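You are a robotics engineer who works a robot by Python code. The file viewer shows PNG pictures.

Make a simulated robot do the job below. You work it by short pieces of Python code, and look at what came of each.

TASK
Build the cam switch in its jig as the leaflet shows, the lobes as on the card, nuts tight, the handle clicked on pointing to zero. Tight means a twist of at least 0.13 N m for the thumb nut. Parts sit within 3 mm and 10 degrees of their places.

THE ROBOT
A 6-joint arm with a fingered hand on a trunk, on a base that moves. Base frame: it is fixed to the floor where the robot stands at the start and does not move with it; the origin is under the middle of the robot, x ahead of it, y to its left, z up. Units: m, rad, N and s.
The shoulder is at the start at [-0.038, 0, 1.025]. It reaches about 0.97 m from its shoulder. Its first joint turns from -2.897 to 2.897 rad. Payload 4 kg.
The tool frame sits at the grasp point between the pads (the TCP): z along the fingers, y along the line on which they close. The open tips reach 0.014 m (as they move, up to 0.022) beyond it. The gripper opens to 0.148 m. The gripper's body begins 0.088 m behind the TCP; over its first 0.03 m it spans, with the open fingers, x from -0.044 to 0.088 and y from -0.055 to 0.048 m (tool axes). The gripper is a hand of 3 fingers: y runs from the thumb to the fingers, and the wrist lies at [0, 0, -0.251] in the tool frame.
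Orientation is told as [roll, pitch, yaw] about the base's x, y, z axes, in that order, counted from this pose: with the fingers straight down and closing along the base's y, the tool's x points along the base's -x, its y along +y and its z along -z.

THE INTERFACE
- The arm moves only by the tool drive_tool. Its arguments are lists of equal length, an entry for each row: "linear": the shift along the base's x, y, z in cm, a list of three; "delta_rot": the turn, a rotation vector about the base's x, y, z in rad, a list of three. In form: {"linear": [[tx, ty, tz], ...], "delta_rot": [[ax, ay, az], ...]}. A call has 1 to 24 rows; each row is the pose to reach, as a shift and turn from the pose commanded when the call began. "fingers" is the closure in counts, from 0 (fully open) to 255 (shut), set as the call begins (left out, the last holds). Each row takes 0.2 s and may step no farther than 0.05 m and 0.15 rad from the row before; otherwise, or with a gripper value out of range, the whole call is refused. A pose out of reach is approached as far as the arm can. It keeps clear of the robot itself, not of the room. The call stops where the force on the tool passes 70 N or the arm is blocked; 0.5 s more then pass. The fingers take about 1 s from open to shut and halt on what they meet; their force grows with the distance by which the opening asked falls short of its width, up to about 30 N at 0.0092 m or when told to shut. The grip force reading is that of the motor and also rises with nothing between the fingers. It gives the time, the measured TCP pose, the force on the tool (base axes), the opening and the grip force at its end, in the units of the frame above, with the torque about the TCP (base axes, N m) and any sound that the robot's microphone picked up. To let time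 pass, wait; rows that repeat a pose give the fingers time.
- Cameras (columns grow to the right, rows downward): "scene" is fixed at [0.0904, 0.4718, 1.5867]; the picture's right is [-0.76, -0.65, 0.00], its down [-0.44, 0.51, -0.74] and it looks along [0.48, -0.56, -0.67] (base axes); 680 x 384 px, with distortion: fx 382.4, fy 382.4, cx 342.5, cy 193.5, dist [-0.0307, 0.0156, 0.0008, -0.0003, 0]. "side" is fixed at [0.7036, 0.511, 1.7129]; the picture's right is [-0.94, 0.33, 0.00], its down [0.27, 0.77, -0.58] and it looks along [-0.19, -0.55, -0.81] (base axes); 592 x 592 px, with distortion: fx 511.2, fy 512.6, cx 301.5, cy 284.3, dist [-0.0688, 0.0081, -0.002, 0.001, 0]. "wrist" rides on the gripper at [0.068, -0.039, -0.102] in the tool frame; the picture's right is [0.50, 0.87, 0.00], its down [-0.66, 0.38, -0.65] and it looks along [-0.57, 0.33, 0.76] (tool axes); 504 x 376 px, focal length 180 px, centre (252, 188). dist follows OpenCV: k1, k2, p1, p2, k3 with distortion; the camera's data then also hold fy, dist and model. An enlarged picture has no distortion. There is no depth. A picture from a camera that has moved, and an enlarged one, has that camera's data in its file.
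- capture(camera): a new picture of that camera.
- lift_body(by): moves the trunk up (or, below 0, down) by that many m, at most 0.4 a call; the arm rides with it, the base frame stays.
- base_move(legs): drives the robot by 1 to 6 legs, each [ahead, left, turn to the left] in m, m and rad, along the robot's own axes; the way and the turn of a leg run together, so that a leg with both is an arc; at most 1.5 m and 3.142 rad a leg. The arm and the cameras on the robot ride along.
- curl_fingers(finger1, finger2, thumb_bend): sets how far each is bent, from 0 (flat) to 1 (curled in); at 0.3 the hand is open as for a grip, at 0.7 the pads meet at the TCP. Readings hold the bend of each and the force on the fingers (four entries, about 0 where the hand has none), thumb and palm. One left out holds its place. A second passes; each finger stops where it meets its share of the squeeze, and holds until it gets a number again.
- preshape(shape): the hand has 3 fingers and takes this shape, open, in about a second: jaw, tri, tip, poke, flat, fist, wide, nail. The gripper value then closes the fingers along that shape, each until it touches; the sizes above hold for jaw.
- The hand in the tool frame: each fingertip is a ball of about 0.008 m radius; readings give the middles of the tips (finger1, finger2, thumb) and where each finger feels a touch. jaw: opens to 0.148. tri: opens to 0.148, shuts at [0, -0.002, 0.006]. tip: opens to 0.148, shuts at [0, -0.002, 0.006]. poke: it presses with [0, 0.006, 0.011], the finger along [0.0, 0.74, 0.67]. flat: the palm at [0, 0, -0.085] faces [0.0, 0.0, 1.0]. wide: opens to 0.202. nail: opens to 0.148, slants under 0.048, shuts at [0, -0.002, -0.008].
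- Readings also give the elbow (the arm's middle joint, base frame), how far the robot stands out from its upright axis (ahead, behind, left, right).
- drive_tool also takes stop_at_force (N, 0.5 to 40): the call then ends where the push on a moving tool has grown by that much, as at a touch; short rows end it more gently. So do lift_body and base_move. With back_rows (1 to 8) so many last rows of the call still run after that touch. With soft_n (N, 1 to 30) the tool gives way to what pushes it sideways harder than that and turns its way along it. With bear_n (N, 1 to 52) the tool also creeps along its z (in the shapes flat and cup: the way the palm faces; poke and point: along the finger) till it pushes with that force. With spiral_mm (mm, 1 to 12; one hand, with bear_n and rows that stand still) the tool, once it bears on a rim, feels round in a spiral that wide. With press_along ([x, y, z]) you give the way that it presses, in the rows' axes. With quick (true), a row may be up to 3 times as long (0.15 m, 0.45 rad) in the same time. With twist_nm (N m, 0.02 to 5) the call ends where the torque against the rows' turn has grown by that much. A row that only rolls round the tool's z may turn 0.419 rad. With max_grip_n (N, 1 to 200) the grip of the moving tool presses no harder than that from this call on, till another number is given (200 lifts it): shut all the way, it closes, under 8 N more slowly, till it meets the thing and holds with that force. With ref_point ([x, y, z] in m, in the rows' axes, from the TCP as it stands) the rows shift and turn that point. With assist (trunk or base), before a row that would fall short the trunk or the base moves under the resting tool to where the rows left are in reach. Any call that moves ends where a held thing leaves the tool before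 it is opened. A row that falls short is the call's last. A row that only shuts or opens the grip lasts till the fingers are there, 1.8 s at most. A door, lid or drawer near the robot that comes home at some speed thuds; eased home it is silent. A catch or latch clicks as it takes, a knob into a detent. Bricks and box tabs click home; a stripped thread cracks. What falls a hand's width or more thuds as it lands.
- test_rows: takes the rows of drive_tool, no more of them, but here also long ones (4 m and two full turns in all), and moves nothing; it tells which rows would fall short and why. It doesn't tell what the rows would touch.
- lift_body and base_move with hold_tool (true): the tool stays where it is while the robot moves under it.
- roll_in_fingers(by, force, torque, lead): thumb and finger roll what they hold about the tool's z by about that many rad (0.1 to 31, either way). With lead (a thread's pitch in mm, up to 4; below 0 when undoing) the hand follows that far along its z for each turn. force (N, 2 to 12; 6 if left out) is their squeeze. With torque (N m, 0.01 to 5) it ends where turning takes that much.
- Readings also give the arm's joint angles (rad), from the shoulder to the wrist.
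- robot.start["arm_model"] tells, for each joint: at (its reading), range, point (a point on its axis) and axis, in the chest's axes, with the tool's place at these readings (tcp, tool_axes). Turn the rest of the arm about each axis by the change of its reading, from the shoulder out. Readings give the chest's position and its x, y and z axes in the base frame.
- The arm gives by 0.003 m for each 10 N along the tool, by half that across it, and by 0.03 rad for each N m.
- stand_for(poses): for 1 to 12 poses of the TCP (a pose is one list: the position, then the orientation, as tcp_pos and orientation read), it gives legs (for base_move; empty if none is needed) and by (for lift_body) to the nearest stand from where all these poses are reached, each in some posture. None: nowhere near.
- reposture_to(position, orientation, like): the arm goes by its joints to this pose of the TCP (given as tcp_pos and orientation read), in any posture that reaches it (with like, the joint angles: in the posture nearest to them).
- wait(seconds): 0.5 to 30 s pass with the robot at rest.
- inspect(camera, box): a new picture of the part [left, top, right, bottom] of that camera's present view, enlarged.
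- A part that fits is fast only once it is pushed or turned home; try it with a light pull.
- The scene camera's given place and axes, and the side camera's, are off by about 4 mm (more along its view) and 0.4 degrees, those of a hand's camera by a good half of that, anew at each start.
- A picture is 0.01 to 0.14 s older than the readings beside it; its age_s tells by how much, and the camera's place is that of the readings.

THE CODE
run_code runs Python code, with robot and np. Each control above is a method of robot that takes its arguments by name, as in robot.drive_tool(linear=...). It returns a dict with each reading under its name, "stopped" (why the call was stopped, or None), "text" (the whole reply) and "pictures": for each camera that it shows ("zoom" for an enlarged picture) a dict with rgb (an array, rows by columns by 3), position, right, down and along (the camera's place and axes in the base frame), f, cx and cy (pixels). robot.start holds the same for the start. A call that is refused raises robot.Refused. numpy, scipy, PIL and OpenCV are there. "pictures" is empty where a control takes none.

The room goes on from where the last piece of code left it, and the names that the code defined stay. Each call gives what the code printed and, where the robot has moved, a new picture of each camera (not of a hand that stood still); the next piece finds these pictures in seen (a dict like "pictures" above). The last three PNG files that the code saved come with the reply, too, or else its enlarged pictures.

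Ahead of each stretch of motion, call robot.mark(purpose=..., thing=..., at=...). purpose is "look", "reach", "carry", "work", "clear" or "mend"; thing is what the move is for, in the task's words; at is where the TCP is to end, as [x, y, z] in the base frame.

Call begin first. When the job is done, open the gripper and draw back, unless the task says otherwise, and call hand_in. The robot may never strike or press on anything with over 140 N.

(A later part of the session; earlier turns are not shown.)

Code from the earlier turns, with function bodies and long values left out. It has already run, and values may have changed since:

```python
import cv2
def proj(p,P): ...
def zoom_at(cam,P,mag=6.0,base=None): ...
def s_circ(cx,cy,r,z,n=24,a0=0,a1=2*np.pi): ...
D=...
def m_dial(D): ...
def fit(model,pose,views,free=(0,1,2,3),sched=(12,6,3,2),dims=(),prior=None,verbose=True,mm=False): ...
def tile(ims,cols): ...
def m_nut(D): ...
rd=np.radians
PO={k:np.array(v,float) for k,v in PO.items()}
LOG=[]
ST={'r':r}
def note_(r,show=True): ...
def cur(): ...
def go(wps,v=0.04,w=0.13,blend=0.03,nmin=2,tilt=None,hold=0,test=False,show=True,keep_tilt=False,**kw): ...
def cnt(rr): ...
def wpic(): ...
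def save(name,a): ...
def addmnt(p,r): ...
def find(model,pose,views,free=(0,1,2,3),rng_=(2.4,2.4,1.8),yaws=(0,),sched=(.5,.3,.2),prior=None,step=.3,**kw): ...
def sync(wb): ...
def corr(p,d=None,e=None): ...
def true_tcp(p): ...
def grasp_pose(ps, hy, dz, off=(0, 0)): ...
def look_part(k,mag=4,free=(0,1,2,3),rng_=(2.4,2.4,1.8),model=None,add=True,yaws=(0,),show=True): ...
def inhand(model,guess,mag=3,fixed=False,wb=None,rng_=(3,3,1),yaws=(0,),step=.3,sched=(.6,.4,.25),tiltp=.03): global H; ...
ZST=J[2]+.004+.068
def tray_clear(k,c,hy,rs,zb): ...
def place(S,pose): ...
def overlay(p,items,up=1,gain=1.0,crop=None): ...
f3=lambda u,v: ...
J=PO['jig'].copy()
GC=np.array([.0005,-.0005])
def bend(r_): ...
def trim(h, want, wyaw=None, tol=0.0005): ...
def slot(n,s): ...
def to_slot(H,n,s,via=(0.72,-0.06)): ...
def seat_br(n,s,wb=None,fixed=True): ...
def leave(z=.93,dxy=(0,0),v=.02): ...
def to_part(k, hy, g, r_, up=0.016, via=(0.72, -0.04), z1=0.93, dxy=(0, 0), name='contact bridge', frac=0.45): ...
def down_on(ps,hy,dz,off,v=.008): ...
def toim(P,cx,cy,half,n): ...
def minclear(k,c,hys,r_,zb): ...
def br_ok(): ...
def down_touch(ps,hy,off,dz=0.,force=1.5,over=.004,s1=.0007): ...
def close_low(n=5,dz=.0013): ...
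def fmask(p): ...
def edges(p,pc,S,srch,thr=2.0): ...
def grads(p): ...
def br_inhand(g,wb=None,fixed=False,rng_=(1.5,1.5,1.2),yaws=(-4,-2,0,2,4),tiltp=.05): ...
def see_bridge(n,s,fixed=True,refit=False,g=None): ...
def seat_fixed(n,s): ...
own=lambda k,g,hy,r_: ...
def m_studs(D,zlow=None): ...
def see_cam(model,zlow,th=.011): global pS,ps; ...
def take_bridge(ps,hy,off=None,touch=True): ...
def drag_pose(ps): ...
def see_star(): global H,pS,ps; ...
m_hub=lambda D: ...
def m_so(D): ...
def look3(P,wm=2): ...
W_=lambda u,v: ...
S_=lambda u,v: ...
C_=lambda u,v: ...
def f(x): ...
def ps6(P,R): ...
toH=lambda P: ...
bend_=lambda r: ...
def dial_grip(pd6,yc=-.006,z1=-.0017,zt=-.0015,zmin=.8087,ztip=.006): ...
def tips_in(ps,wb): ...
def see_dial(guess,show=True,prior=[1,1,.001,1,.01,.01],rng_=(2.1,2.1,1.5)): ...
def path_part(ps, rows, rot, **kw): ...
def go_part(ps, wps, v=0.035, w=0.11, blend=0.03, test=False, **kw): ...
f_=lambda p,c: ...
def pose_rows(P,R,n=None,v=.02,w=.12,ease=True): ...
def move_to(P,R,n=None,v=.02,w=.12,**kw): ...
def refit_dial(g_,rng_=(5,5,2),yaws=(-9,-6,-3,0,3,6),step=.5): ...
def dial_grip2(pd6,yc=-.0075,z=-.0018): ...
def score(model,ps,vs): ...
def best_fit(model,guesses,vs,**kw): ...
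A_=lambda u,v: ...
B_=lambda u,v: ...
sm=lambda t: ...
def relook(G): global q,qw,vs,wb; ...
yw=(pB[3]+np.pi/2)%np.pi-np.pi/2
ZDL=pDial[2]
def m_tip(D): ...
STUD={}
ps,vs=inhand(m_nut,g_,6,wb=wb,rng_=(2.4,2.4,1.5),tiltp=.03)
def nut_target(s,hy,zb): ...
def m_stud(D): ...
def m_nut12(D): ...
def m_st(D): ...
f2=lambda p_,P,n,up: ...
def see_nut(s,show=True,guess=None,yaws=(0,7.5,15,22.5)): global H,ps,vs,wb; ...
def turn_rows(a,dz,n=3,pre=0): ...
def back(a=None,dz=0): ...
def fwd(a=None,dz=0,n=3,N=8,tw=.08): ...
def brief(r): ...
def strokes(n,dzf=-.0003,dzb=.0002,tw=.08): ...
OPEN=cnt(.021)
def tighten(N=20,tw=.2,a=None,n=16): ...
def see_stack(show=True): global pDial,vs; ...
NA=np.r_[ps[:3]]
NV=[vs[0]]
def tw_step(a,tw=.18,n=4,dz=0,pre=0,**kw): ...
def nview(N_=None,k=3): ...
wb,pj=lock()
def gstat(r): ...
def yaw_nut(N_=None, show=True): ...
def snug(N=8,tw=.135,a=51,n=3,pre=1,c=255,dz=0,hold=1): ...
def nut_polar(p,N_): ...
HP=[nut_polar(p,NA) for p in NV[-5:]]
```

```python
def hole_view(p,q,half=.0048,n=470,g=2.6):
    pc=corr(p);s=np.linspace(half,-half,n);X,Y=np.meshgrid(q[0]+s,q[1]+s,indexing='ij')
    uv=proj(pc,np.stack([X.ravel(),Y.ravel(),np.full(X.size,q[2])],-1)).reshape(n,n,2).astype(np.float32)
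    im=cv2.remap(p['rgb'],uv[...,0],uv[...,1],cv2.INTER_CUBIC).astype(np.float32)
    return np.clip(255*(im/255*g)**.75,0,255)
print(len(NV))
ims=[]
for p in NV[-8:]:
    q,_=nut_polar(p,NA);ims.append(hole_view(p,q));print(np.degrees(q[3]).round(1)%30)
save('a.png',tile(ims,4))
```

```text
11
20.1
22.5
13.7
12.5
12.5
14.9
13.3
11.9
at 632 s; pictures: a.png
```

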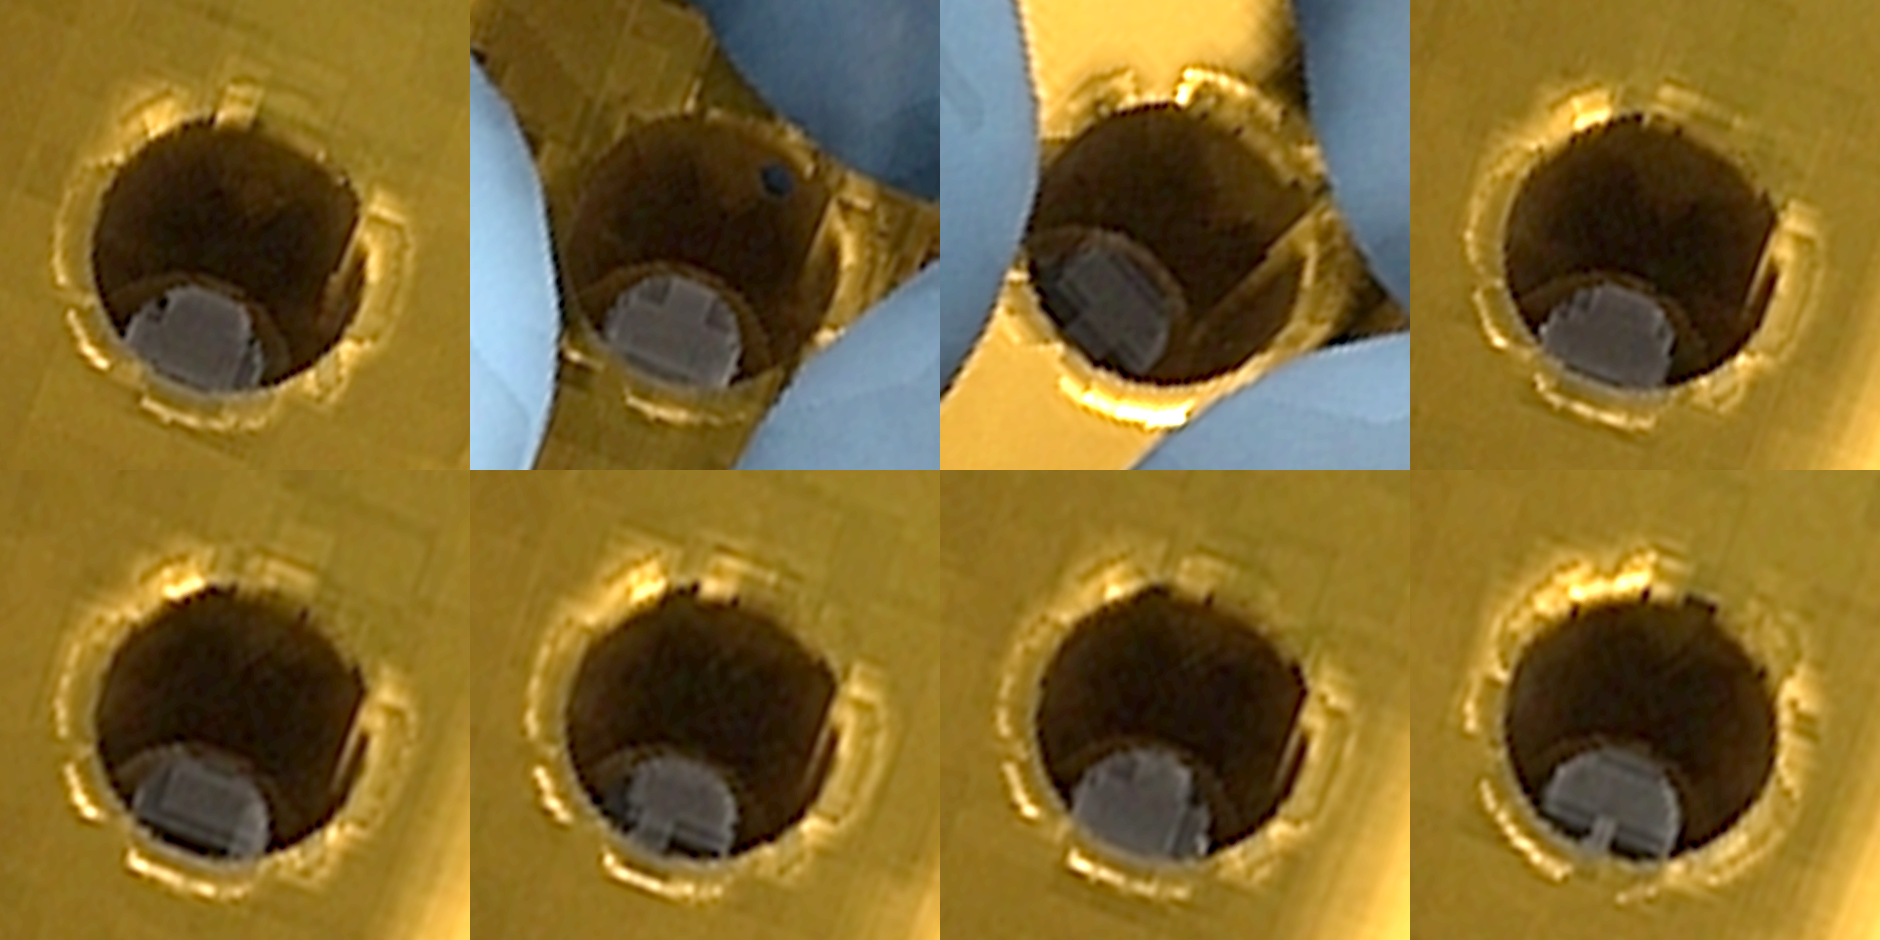

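```python
base=set(LOG[-1].keys())|{'mean force','touch','joints allow a turn about the tool\'s z of'}
for l in LOG:
    ex={k:v for k,v in l.items() if k not in base}
    if ex: print(l['clock'],ex)
print(ST['r']['text'])
for l in LOG[-8:]: print(l['clock'],l['moment'],l['contact_force'],l['grip_width'],l['fingertips'])
```

```text
10.3 {'stopped in row 8': "the force on the tool changed by as much as was asked; the commanded pose now lies on the row's line, as far along as the tool got"}
19.0 {'stopped in row 8': "the force on the tool changed by as much as was asked; the commanded pose now lies on the row's line, as far along as the tool got"}
20.2 {'stopped in row 3': 'the held thing left the tool; the commanded pose is now the measured one'}
47.4 {'stopped in row 5': "the force on the tool changed by as much as was asked; the commanded pose now lies on the row's line, as far along as the tool got"}
93.5 {'stopped in row 23': "the force on the tool changed by as much as was asked; the commanded pose now lies on the row's line, as far along as the tool got"}
161.3 {'stopped in row 20': "the force on the tool changed by as much as was asked; the commanded pose now lies on the row's line, as far along as the tool got"}
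188.8 {'stopped in row 2': 'the held thing left the tool; the commanded pose is now the measured one'}
191.9 {'stopped in row 9': "the force on the tool changed by as much as was asked; the commanded pose now lies on the row's line, as far along as the tool got"}
202.3 {'stopped in row 8': 'the held thing left the tool; the commanded pose is now the measured one'}
208.3 {'stopped in row 8': "the force on the tool changed by as much as was asked; the commanded pose now lies on the row's line, as far along as the tool got"}
237.9 {'stopped in row 8': "the force on the tool changed by as much as was asked; the commanded pose now lies on the row's line, as far along as the tool got"}
241.2 {'stopped in row 13': "the force on the tool changed by as much as was asked; the commanded pose now lies on the row's line, as far along as the tool got"}
257.4 {'stopped in row 17': "the force on the tool changed by as much as was asked; the commanded pose now lies on the row's line, as far along as the tool got"}
264.7 {'stopped in row 8': "the force on the tool changed by as much as was asked; the commanded pose now lies on the row's line, as far along as the tool got"}
274.0 {'stopped in row 1': 'the held thing left the tool; the commanded pose is now the measured one'}
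282.9 {'stopped in row 6': "the force on the tool changed by as much as was asked; the commanded pose now lies on the row's line, as far along as the tool got"}
285.9 {'stopped in row 4': "the force on the tool changed by as much as was asked; the commanded pose now lies on the row's line, as far along as the tool got"}
295.3 {'stopped in row 6': 'the held thing left the tool; the commanded pose is now the measured one'}
305.1 {'stopped in row 5': "the force on the tool changed by as much as was asked; the commanded pose now lies on the row's line, as far along as the tool got"}
316.4 {'stopped in row 16': "the force on the tool changed by as much as was asked; the commanded pose now lies on the row's line, as far along as the tool got"}
325.5 {'stopped in row 11': "the force on the tool changed by as much as was asked; the commanded pose now lies on the row's line, as far along as the tool got"}
358.6 {'stopped in row 7': "the force on the tool changed by as much as was asked; the commanded pose now lies on the row's line, as far along as the tool got"}
372.1 {'stopped in row 18': 'the held thing left the tool; the commanded pose is now the measured one'}
378.2 {'stopped in row 11': "the force on the tool changed by as much as was asked; the commanded pose now lies on the row's line, as far along as the tool got"}
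388.2 {'stopped in row 8': "the force on the tool changed by as much as was asked; the commanded pose now lies on the row's line, as far along as the tool got"}
434.1 {'stopped in row 6': "the force on the tool changed by as much as was asked; the commanded pose now lies on the row's line, as far along as the tool got"}
439.2 {'fingers rolled': 0.454, 'strokes': 1}
557.5 {'stopped in row 4': 'the torque grew by the amount asked; the commanded pose is now the measured one'}
571.2 {'stopped in row 2': 'the held thing left the tool; the commanded pose is now the measured one'}
621.1 {'stopped in row 5': 'the torque grew by the amount asked; the commanded pose is now the measured one'}
clock: 631.7
tcp_pos: [0.8648, -0.1397, 0.905]
orientation: [0.002, 0.0, -0.88]
contact_force: [-0.3, 0.7, 2.3]
moment: [0.03, 0.01, 0.0]
grip_width: 0.0259
grip_force: 0.0
shape: tip
bend: [0.63, 0.63, 0.63]
finger forces: [0.1, 0.0, 0.1, 0.0, 0.0, 0.1]
fingertips: [[0.0177, 0.0118, 0.0062], [-0.0179, 0.0116, 0.0057], [-0.0003, -0.0208, 0.0059]]
joint angles: [-0.175, 0.934, 0.0, 0.967, -0.024, 1.108, -0.504]
elbow: [0.5432, -0.1988, 1.2744]
joints allow a turn about the tool's z of: [3.491, -2.443]
trunk travel left (down, up): [-0.274, 0.042]
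robot x, y, heading: [0.2258, -0.2566, 0.003]
stands out: [0.7, 0.278, 0.36, 0.26]
chest position: [0.1721, -0.2558, 1.1296]
chest axes: [[0.9912, 0.0034, -0.1327], [-0.0034, 1.0, 0.0], [0.1327, 0.0005, 0.9912]]
608.6 [0.0, -0.05, 0.07] [-1.6, -4.5, 4.4] 0.0076 [[0.0137, 0.005, 0.0055], [-0.0082, 0.003, 0.0054], [-0.0003, -0.0091, 0.0055]]
612.9 [0.0, -0.01, -0.02] [-0.4, -1.2, 0.3] 0.0259 [[0.0185, 0.0105, 0.0064], [-0.0191, 0.0117, 0.0064], [-0.0001, -0.0218, 0.005]]
615.7 [-0.03, 0.01, 0.09] [-1.2, 0.9, 1.0] 0.0075 [[0.0116, 0.0029, 0.0043], [-0.0073, 0.0082, 0.0053], [-0.0003, -0.0097, 0.005]]
617.7 [0.01, -0.01, -0.01] [0.3, 0.2, 0.4] 0.0256 [[0.0185, 0.0108, 0.0054], [-0.0181, 0.011, 0.0059], [-0.0004, -0.0212, 0.0066]]
621.1 [0.0, -0.01, 0.16] [-0.3, 1.9, 0.0] 0.0117 [[0.0104, 0.003, 0.0035], [-0.0109, 0.0061, 0.0045], [-0.0001, -0.0114, 0.0049]]
623.7 [0.04, 0.0, 0.03] [0.2, 0.2, 1.2] 0.0268 [[0.017, 0.0099, 0.0058], [-0.0194, 0.0105, 0.0054], [0.0005, -0.0206, 0.0057]]
629.7 [0.06, 0.16, 0.06] [3.4, -1.0, 1.3] 0.0079 [[0.0116, 0.0056, 0.0042], [-0.0037, 0.0081, 0.005], [0.0005, -0.0113, 0.0064]]
631.7 [0.03, 0.01, 0.0] [-0.3, 0.7, 2.3] 0.0259 [[0.0177, 0.0118, 0.0062], [-0.0179, 0.0116, 0.0057], [-0.0003, -0.0208, 0.0059]]
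at 632 s; pictures: none, as the robot has not moved
```

```python
see_nut(STUD['A'],guess=np.r_[NA,0,0,0],show=False);t=true_tcp(wb)['tcp_pos'];print(t,ps[:3])
def snug(N=12,tw=.14,a=51,n=3,pre=1,c=None,dz=0,hold=1,d=(0,0,0),backto=True):
    c=cnt(.0122) if c is None else c
    rows=turn_rows(-rd(a),dz,n,pre);rows['linear']=(np.array(rows['linear'])+np.array(d)*100).tolist()
    for k in rows: rows[k]+= [rows[k][-1]]*hold
    y0=cur()[1][2]
    r=robot.drive_tool(**rows,fingers=c,max_grip_n=N,twist_nm=tw);y=r['orientation'][2];y+=2*np.pi*round((y0-y)/(2*np.pi));ST['yaw']=y
    b=(y0-y) if r['stopped'] else rd(a)
    if not backto: b=0
    r2=robot.drive_tool(**turn_rows(b,-dz,max(1,int(np.ceil(abs(b)/.33))),1),fingers=OPEN)
    note_(r);gstat(r);ST['yaw']=y+b;note_(r2,False);brief(r2);return r
def hole_cmp(N_,k=4):
    ims=[]
    for p in NV[-k:]:
        q,_=nut_polar(p,N_);ims.append(hole_view(p,q))
    save('a.png',tile(ims,4))
d=np.r_[ps[:2]-t[:2],.9045-t[2]];print(d*1e3)
if np.abs(d).max()<.002:
    r=snug(12,.14,d=d,pre=2)
    yaw_nut(show=False);hole_cmp(NA,3)
```

```text
lock [ 0.58  0.61  0.21  0.02  0.02 -0.29] n 108 / 144
score 97 in hand [ 1.57 -0.71 -4.26] nut top - stud tip [ 0.09 -0.51  2.2 ] top over dial 10.93 yaw mod 30 12.5 tilt [-0.  -1.3]
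[ 0.86643294 -0.13964766  0.90414985] [ 0.86688482 -0.14130958  0.89989153]
[ 0.45188767 -1.66192135  0.35015449]
t 640.5 tcp [0.8672, -0.1411, 0.903] rpy [   0.11   -0.11 -101.47] F [0.8, -0.3, 0.5] M [-0.01, 0.01, 0.09] w 0.0104 gf 7.9 ff [5.5, 4.4, 0.1, 0.0, 7.4, 0.1] 
  tips [[0.0111, 0.0048, 0.0048], [-0.0067, 0.0062, 0.0039], [-0.0001, -0.0107, 0.005]] q [-0.171, 0.937, 0.0, 0.956, -0.028, 1.115, 0.384] STOP: None
  >> touch: [[0.0095, 0.0044, 0.0055], [-0.0057, 0.0039, 0.0045], [0.0009, -0.0088, 0.0058]] | joints allow a turn about the tool's z of: [2.618, -3.316]
   r [12.1  9.1 10.7] z [4.8 3.9 5. ] bend [0.69, 0.7, 0.67]
t 642.4 z 0.9034 yaw -50.5 F [-0.3, -0.7, 0.1] M [0.02, -0.01, -0.03] ff [0.4, 0.0, 0.0, 0.0, 0.1, 0.0] 
nut score 56 yaw mod 30 13.8 in hand [-3.65  0.36  1.48]
at 643 s; pictures: scene, wrist, side, a.png
```

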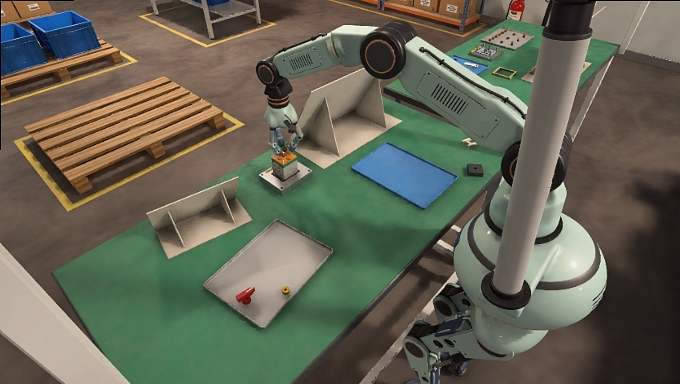

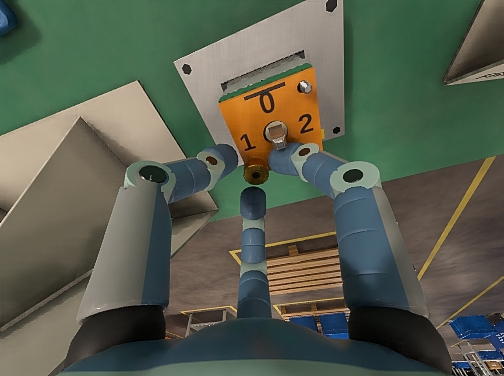

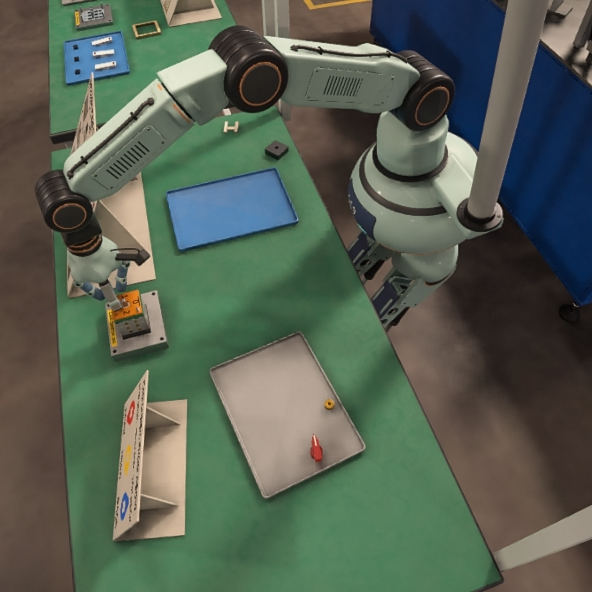

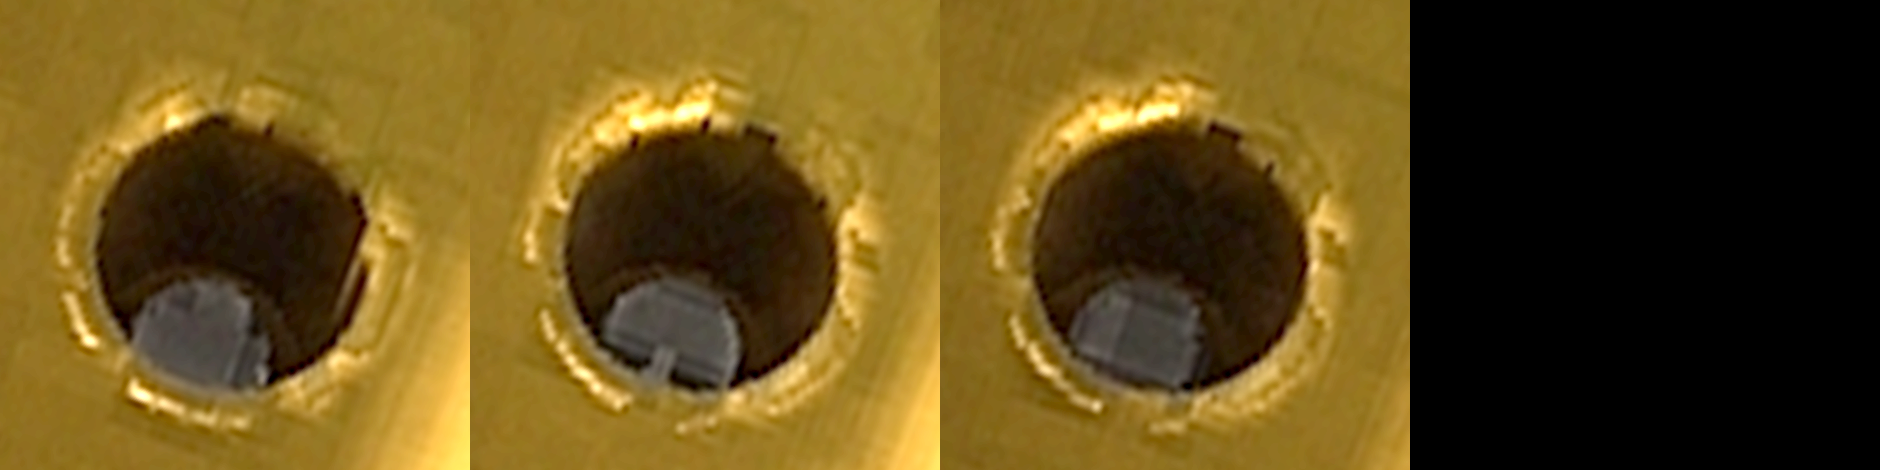

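```python
vs=[zoom_at('side',PO['nut2'][:3]),zoom_at('scene',PO['nut2'][:3])]
q=find(m_nut,PO['nut2'],vs,free=(0,1,2),rng_=(2.4,2.4,1.2));print((q-PO['nut2'])[:3]*1e3)
vh=[zoom_at('side',PO['handle'][:3]),zoom_at('scene',PO['handle'][:3])]
for hy in (-44,-34,-29,-24,-19,-14,-4):
    print(hy,tray_clear('nut2',PO['nut2'][:2],rd(hy),[.0225]*3,.8043),tray_clear('nut2',PO['nut2'][:2],rd(hy),[.0205]*3,.8043))
print(PO['handle'])
save('a.png',tile([overlay(p_,[place(m_nut(D),q)],1.3,1.2) for p_ in vs],2))
save('b.png',tile([f_(vh[0],(150,450,150,450,3.)),f_(vh[1],(42,342,190,490,3.))],2))
```

```text
pose [0.5334 0.1728 0.8162] yaw [0.04] n 94 inl 0.84 med 0.88 {}
[ 0.10799113 -0.12703657 -0.06812646]
-44 [(np.float64(5.4), 'rim'), (np.float64(33.4), 'rim'), (np.float64(-10.2), 'rim')] [(np.float64(5.7), 'rim'), (np.float64(31.6), 'rim'), (np.float64(-10.2), 'rim')]
-34 [(np.float64(-0.3), 'rim'), (np.float64(34.5), 'rim'), (np.float64(-9.4), 'rim')] [(np.float64(0.2), 'rim'), (np.float64(32.6), 'rim'), (np.float64(-8.5), 'rim')]
-29 [(np.float64(-2.9), 'rim'), (np.float64(34.8), 'rim'), (np.float64(-7.5), 'rim')] [(np.float64(-2.3), 'rim'), (np.float64(32.9), 'rim'), (np.float64(-6.9), 'rim')]
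-24 [(np.float64(-5.3), 'rim'), (np.float64(34.9), 'rim'), (np.float64(-5.6), 'rim')] [(np.float64(-4.6), 'rim'), (np.float64(32.9), 'rim'), (np.float64(-4.9), 'rim')]
-19 [(np.float64(-7.2), 'rim'), (np.float64(34.8), 'rim'), (np.float64(-3.2), 'rim')] [(np.float64(-6.6), 'rim'), (np.float64(32.9), 'rim'), (np.float64(-2.6), 'rim')]
-14 [(np.float64(-9.3), 'rim'), (np.float64(34.6), 'rim'), (np.float64(-0.6), 'rim')] [(np.float64(-8.3), 'rim'), (np.float64(32.6), 'rim'), (np.float64(-0.2), 'rim')]
-4 [(np.float64(-10.2), 'rim'), (np.float64(33.5), 'rim'), (np.float64(5.0), 'rim')] [(np.float64(-10.2), 'rim'), (np.float64(31.7), 'rim'), (np.float64(5.3), 'rim')]
[ 0.587       0.2445      0.836      -1.71042267]
at 647 s; pictures: a.png, b.png
```

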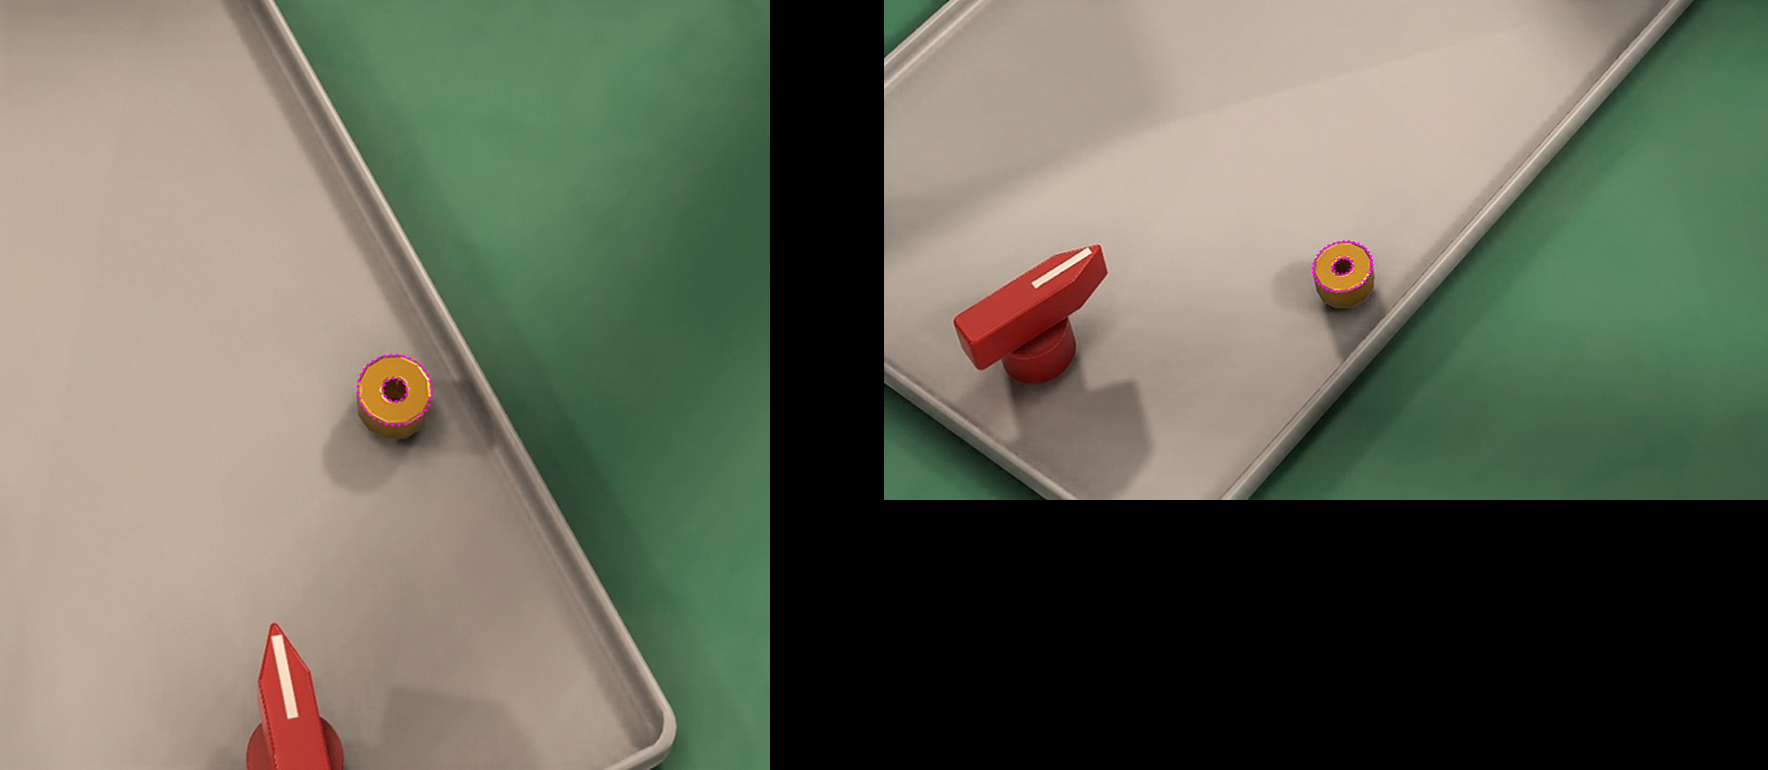

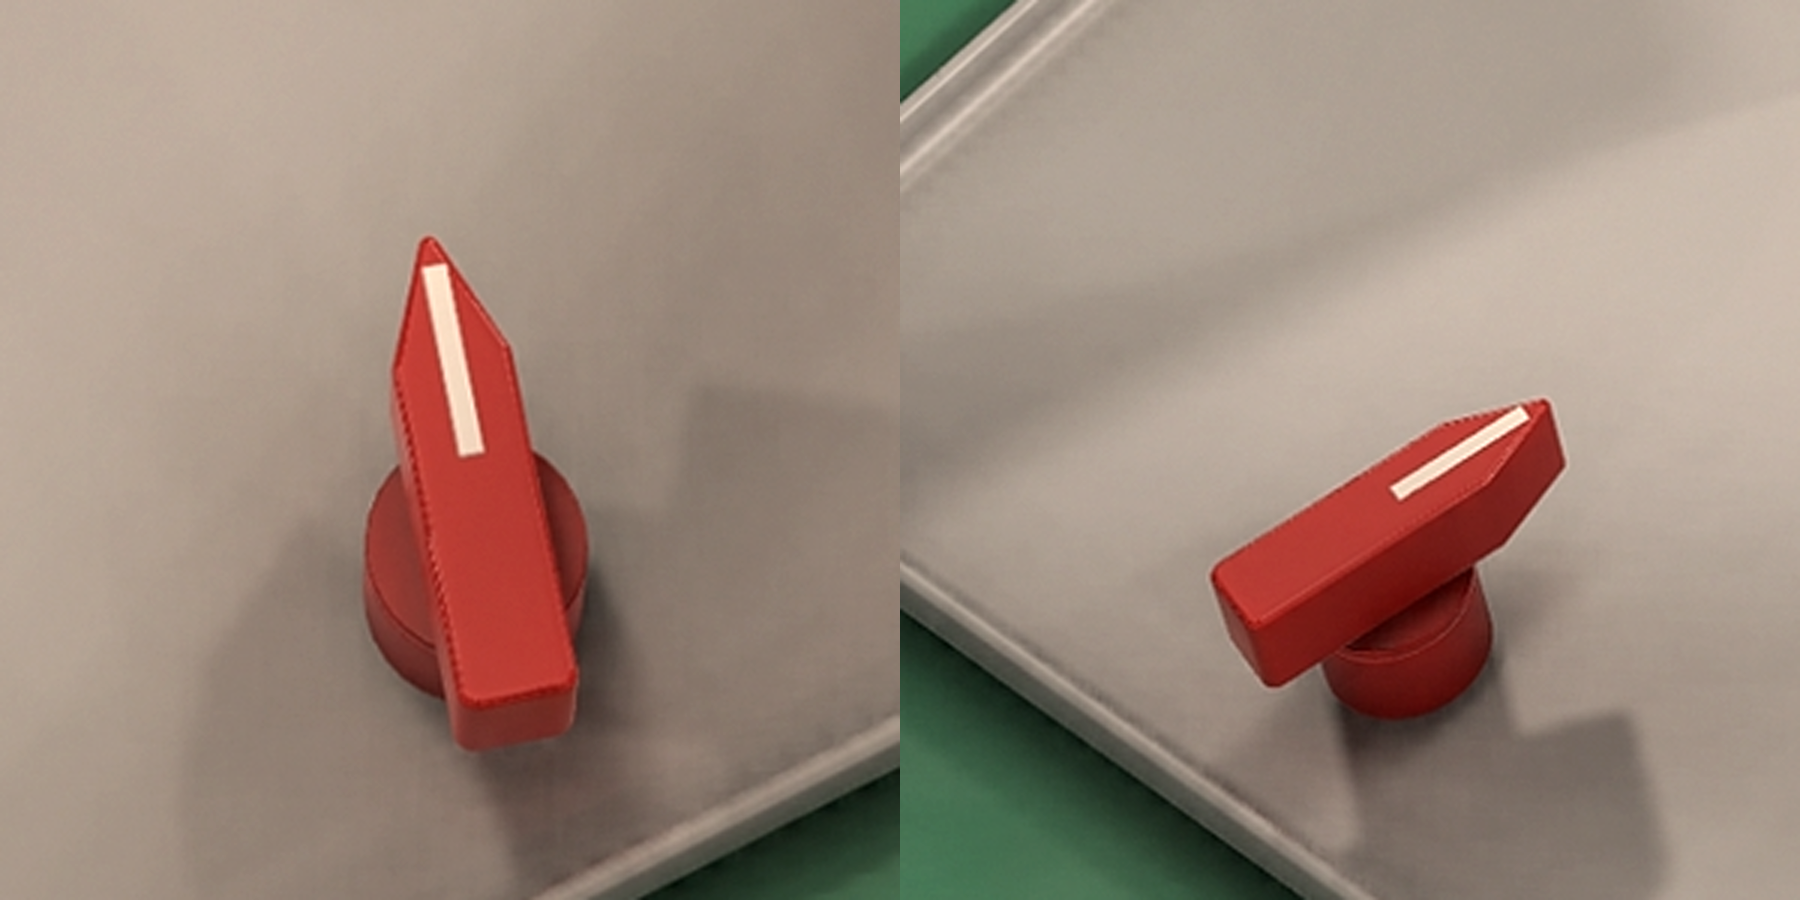

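```python
for hy in (-34,-29,-24,-19,-14):
    print(hy,[[float(x[0]) for x in tray_clear('nut2',PO['nut2'][:2],rd(hy),[r_]*3,.8135)] for r_ in (.0225,.0205,.015)])
```

```text
-34 [[3.0, 34.6, -3.9], [3.6, 32.7, -3.0], [5.1, 27.3, -0.5]]
-29 [[1.0, 34.9, -2.6], [1.8, 32.9, -1.7], [3.6, 27.5, 0.7]]
-24 [[-0.8, 35.0, -1.0], [0.1, 33.0, -0.2], [2.1, 27.6, 2.0]]
-19 [[-2.4, 34.9, 0.8], [-1.5, 33.0, 1.5], [0.8, 27.6, 3.4]]
-14 [[-3.8, 34.7, 2.7], [-2.9, 32.7, 3.3], [-0.4, 27.4, 4.9]]
at 647 s; pictures: none, as the robot has not moved
```

```python
hy=rd(-23);PO['nut2'][:3]=(PO['nut2'][:3]+q[:3])/2
g=grasp_pose(PO['nut2'],hy,.0028,GC);p,o=cur()
robot.mark(purpose="reach",thing="second thumb nut",at=[float(x) for x in g[:3]])
r=go([[p[0],p[1],.940,o[2]],[.72,-.02,.935,rd(-40)],[g[0],g[1],.885,hy],[g[0],g[1],g[2]+.019,hy]],blend=[.012,.06,.03],fingers=cnt(.0208),max_grip_n=6,hold=1)
pn,v=look_part('nut2',mag=5,free=(0,1,2))
print(pn)
```

```text
t 650.6 tcp [0.5312, 0.1731, 0.8392] rpy [  0.06   0.11 -22.98] F [0.1, 0.0, 0.1] M [0.02, 0.01, -0.03] w 0.0254 gf 0.1 ff [0.1, 0.1, 0.0, 0.1, 0.1, 0.0] 
  tips [[0.0177, 0.0106, 0.007], [-0.0194, 0.0098, 0.0061], [0.0, -0.0209, 0.0057]] q [-0.909, 0.764, 0.0, 1.66, -0.173, 0.642, -0.122] STOP: None
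  >> joints allow a turn about the tool's z of: [3.142, -2.793]
pose [0.5334 0.1715 0.8173] yaw [0.04] n 51 inl 0.86 med 0.84 {}
nut2 seen - stored mm [ 0.12 -1.39  1.03] tcp(pic) [0.5333 0.1725 0.8401]
[5.33417786e-01 1.71477309e-01 8.17282623e-01 6.86440634e-04]
at 651 s; pictures: scene, wrist, side, a.png
```

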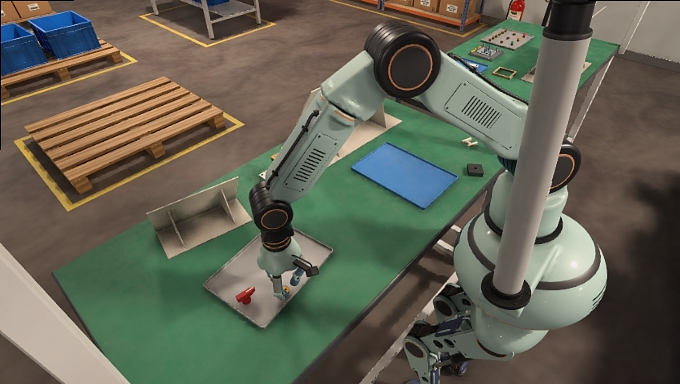

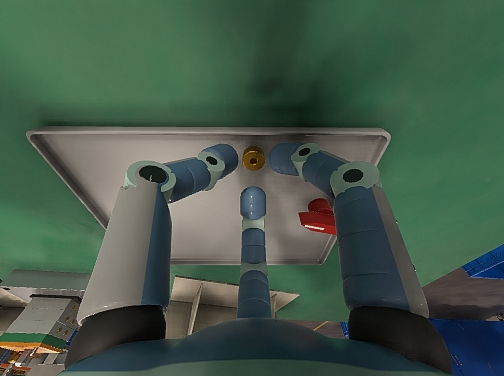

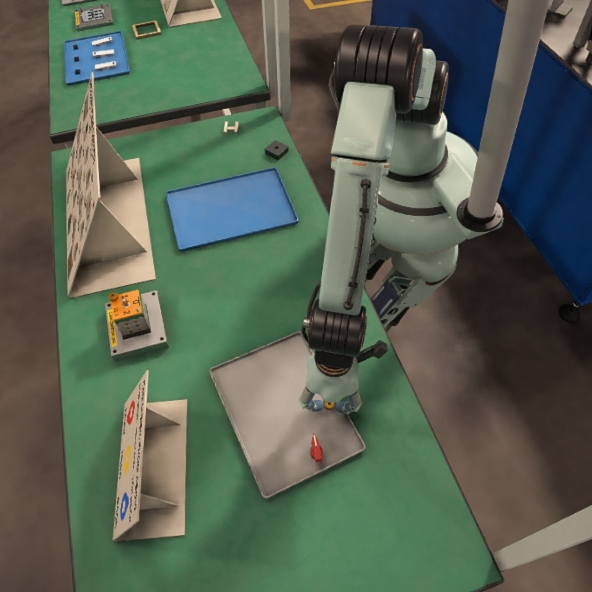

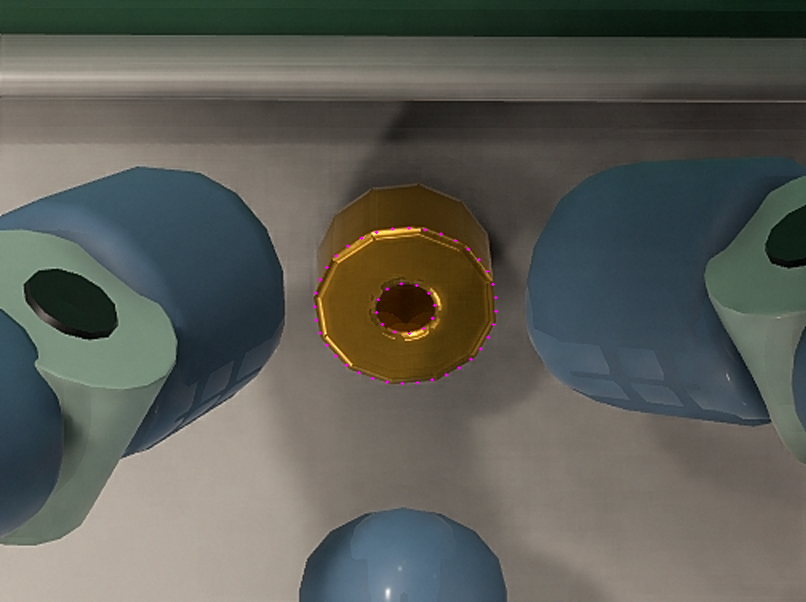

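```python
pn2=pn.copy();pn2[0]+=.0004
r=down_on(pn2,hy,.0026,GC)
if abs(r['contact_force'][2])<6:
    up=.0008 if r['contact_force'][2]>1.5 else 0
    r=note_(robot.drive_tool(linear=[[0,0,up*100]]*3,delta_rot=[[0,0,0]]*3,fingers=255,max_grip_n=6));gstat(r)
    if .010<r['grip_width']<.019:
        robot.mark(purpose="carry",thing="second thumb nut",at=[float(STUD['B'][0]),float(STUD['B'][1]),0.907])
        r=note_(robot.drive_tool(linear=[[0,0,z] for z in (.3,.9,1.6,2.0)],delta_rot=[[0,0,0]]*4));gstat(r)
        wb=wpic();addmnt(wb,ST['r']);sync(wb);p,o=cur()
        ps,vs=inhand(m_nut,np.r_[p[:2],p[2]-.0032,0],mag=5,wb=wb,rng_=(2.4,2.4,1.5))
        save('a.png',overlay(vs[0],[place(m_nut(D),ps)],1.8,1.4))
```

```text
t 651.9 tcp [0.532, 0.1723, 0.8198] rpy [  0.17   0.06 -22.98] F [0.0, -0.3, 0.0] M [0.0, 0.01, -0.03] w 0.0254 gf 0.0 ff [0.1, 0.0, 0.1, 0.1, 0.6, 0.1] 
  tips [[0.0177, 0.0106, 0.007], [-0.0194, 0.0098, 0.0061], [0.0, -0.0209, 0.0057]] q [-0.904, 0.801, 0.0, 1.653, -0.18, 0.611, -0.119] STOP: None
  >> touch: [-, -, [-0.0004, -0.0228, 0.0153]] | joints allow a turn about the tool's z of: [3.142, -2.793]
t 653.2 tcp [0.532, 0.1723, 0.8197] rpy [  0.06   0.06 -23.15] F [0.0, -0.1, 0.9] M [0.04, -0.01, -0.02] w 0.0117 gf 6.0 ff [7.9, 5.2, 0.1, 0.0, 6.1, 0.0] 
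  tips [[0.0139, 0.0079, 0.0054], [-0.012, 0.0069, 0.0061], [0.0008, -0.0127, 0.0063]] q [-0.904, 0.801, 0.0, 1.655, -0.178, 0.609, -0.119] STOP: None
  >> mean force: [0.12, -0.07, 1.25] | touch: [[0.0096, 0.005, 0.0069], [-0.0071, 0.0046, 0.0062], [0.0005, -0.0082, 0.0059]] | joints allow a turn about the tool's z of: [3.142, -2.793]
   r [16.  13.8 12.7] z [5.4 6.1 6.3] bend [0.66, 0.67, 0.67]
t 654.3 tcp [0.5331, 0.1718, 0.839] rpy [  0.11   0.06 -23.03] F [-0.1, 0.0, 0.4] M [0.02, 0.0, 0.0] w 0.0116 gf 5.8 ff [6.4, 5.0, 0.0, 0.0, 5.8, 0.0] 
  tips [[0.0139, 0.0079, 0.0054], [-0.012, 0.0069, 0.0061], [0.0008, -0.0127, 0.0063]] q [-0.908, 0.761, 0.0, 1.662, -0.171, 0.642, -0.124] STOP: None
  >> touch: [[0.0083, 0.0042, 0.0063], [-0.0068, 0.0063, 0.0059], [0.001, -0.0082, 0.0059]] | joints allow a turn about the tool's z of: [3.142, -2.793]
   r [16.  13.8 12.7] z [5.4 6.1 6.3] bend [0.66, 0.67, 0.67]
pose [0.5324 0.1726 0.8378] yaw [-7.51 -0.86 -1.65] n 41 inl 0.76 med 0.96 {}
in hand mm [-0.56 -0.03 -2.58] [-0.88 -1.9  15.52]
at 654 s; pictures: scene, wrist, side, a.png
```

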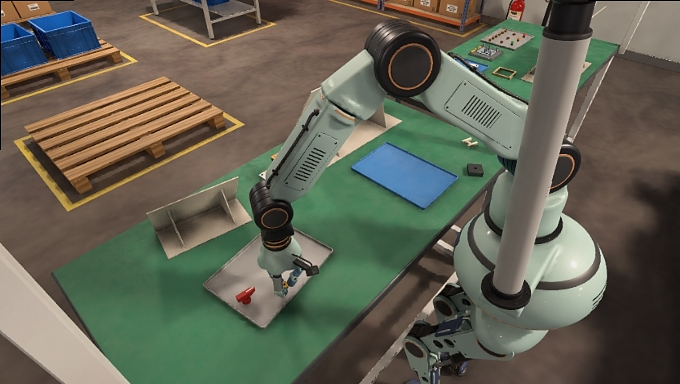

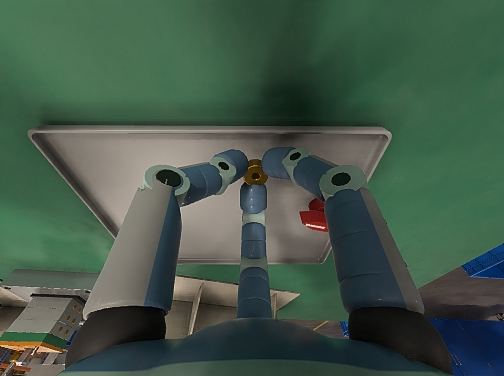

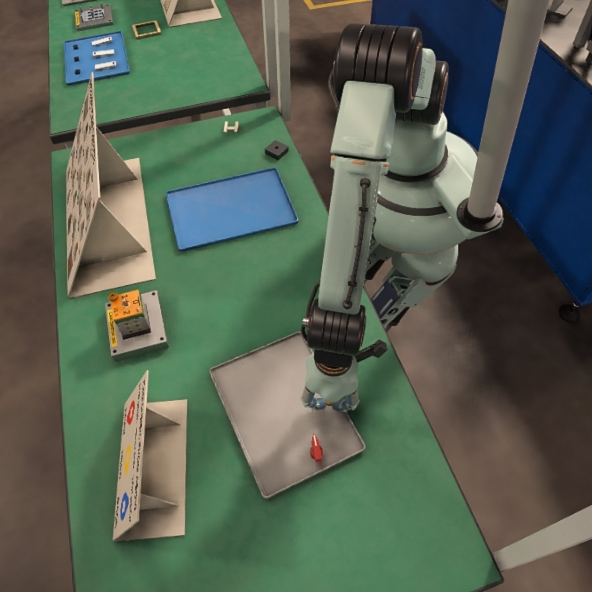

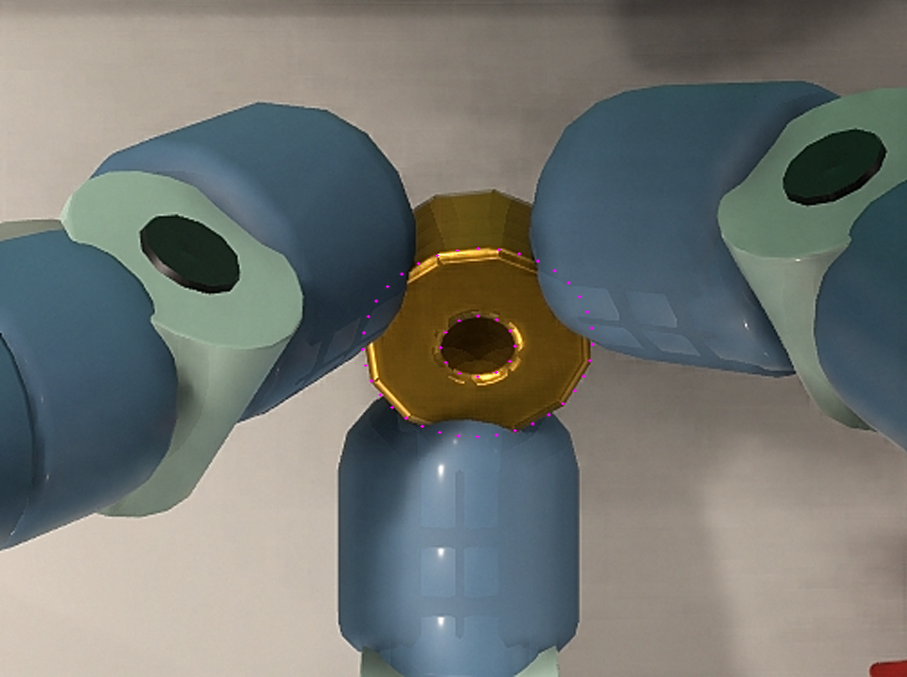

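```python
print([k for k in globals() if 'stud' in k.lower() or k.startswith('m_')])
sB=STUD['B'];vsB=[zoom_at('side',sB[:3]),zoom_at('scene',sB[:3])]
g_=np.r_[J[:2],ZDL,yw,0,0]
q=find(m_dial,g_,vsB,free=range(6),rng_=(2,2,1),step=.4,yaws=(-1,0,1),sched=(.8,.5,.3));print('dial - nominal mm',((q[:3]-g_[:3])*1e3).round(2))
def m_studB(D): return np.vstack([s_circ(0,0,.0015,0,14)])
def crop(p,P,S,z=8,h=40):
    u,v=proj(corr(p),P)[0];im=cv2.resize(p['rgb'][int(v-h):int(v+h),int(u-h):int(u+h)],None,fx=z,fy=z,interpolation=cv2.INTER_CUBIC).copy()
    for a,b in proj(corr(p),S[:,:3]): cv2.circle(im,(int((a-int(u-h)+.5)*z),int((b-int(v-h)+.5)*z)),2,(255,0,255),-1)
    return im
S=np.vstack([place(s_circ(0,0,.0015,0,14),sB),place(s_circ(0,0,.0025,-.0015,18),sB),place(s_circ(0,0,.0025,ZDL-sB[2],18),sB)])
save('a.png',tile([crop(p,sB[:3]-[0,0,.004],S,11,40) for p in vsB],2))
```

```text
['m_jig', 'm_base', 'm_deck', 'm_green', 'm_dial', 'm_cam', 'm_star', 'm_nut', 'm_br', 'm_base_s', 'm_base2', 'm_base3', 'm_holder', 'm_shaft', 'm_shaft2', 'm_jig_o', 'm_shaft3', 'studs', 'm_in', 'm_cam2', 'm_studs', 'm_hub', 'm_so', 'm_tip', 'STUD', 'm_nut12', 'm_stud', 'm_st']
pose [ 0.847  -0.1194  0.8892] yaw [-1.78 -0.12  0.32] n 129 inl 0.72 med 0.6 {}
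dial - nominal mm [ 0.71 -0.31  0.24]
at 654 s; pictures: a.png
```

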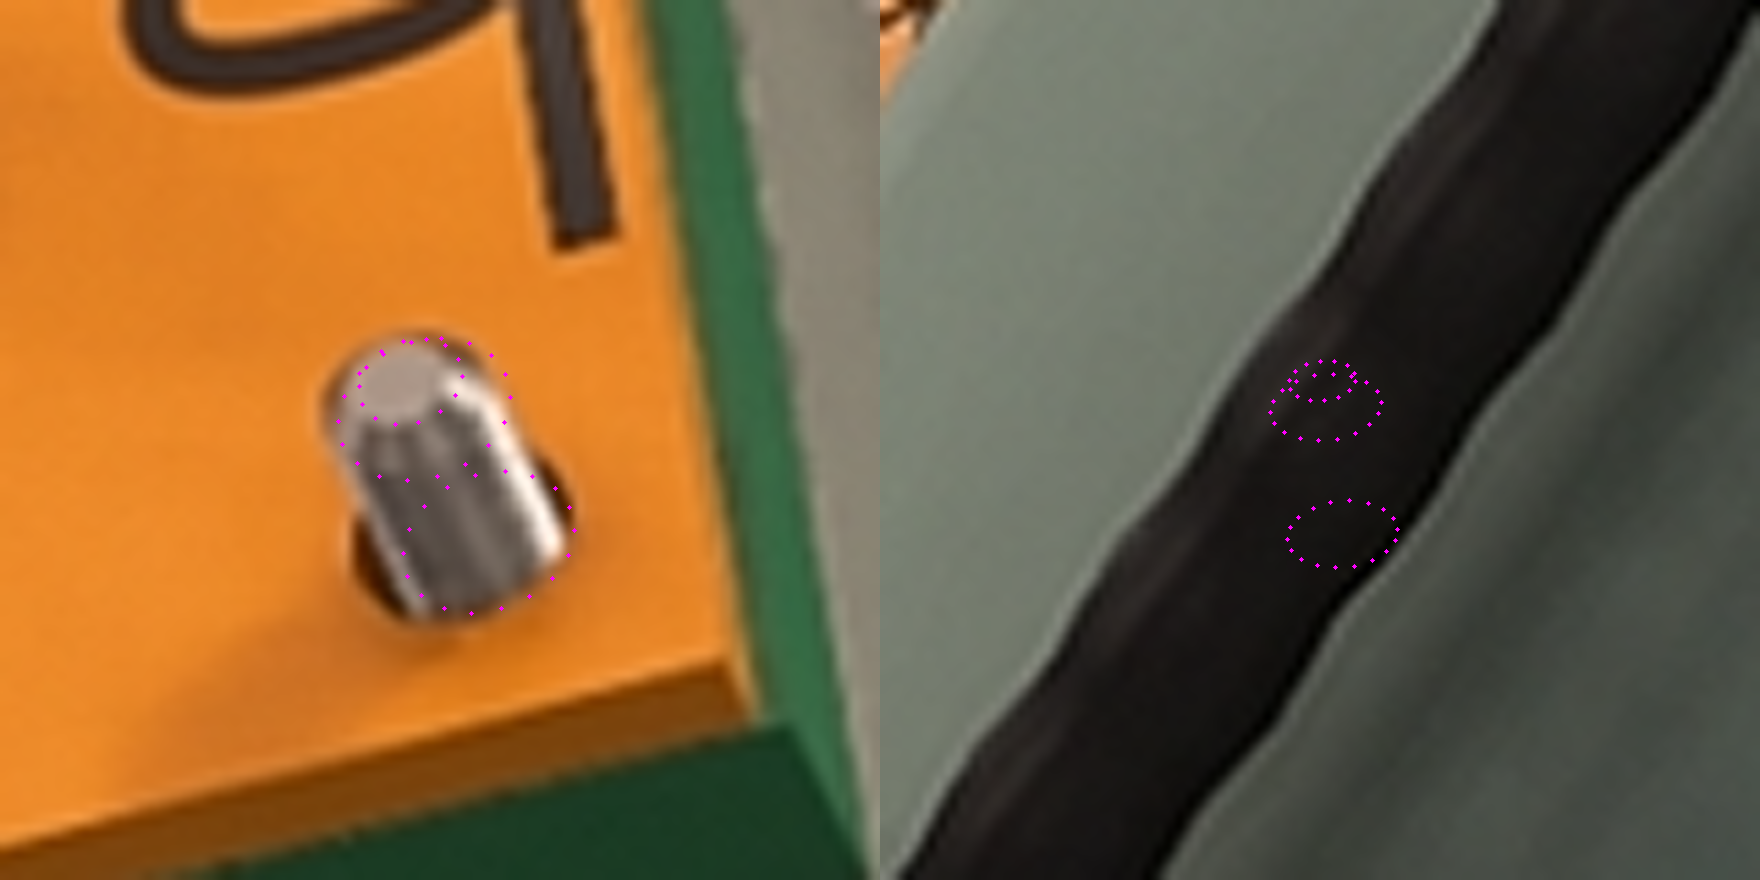

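```python
STUD['B'][:2]+=[.00035,-.0001];sB=STUD['B']
hy=rd(9);g=nut_target(sB,hy,ZST+.005);p,o=cur();print(g)
r=go([[p[0]+.01,p[1]-.01,.885,o[2]],[.72,-.01,.940,rd(-3)],[g[0],g[1],.938,hy],g],blend=[.03,.06,.012],hold=1);gstat(r)
see_nut(sB)
```

```text
[ 0.82685948 -0.09764224  0.91727855  0.15707963]
t 657.6 tcp [0.8263, -0.0974, 0.9167] rpy [ 0.   -0.4   8.71] F [0.3, -0.2, 0.0] M [0.03, 0.01, 0.02] w 0.0115 gf 5.5 ff [6.7, 4.5, 0.0, 0.1, 5.8, 0.1] 
  tips [[0.0133, 0.0069, 0.0059], [-0.0132, 0.0079, 0.0058], [0.0008, -0.0127, 0.0063]] q [-0.251, 0.82, 0.0, 1.161, -0.042, 1.025, -1.45] STOP: None
  >> touch: [[0.0075, 0.005, 0.0056], [-0.0074, 0.0055, 0.0058], [0.0015, -0.0069, 0.006]] | joints allow a turn about the tool's z of: [4.363, -1.571]
   r [15.  15.4 12.7] z [5.9 5.8 6.3] bend [0.66, 0.67, 0.67]
lock [-0.49 -0.82  0.21 -0.02  0.12  0.53] n 106 / 144
score 115 in hand [ 0.45  0.78 -3.71] nut top - stud tip [ 0.29  0.71 14.79] top over dial 23.53 yaw mod 30 28.8 tilt [ 2.  -2.4]
at 658 s; pictures: scene, wrist, side, a.png
```

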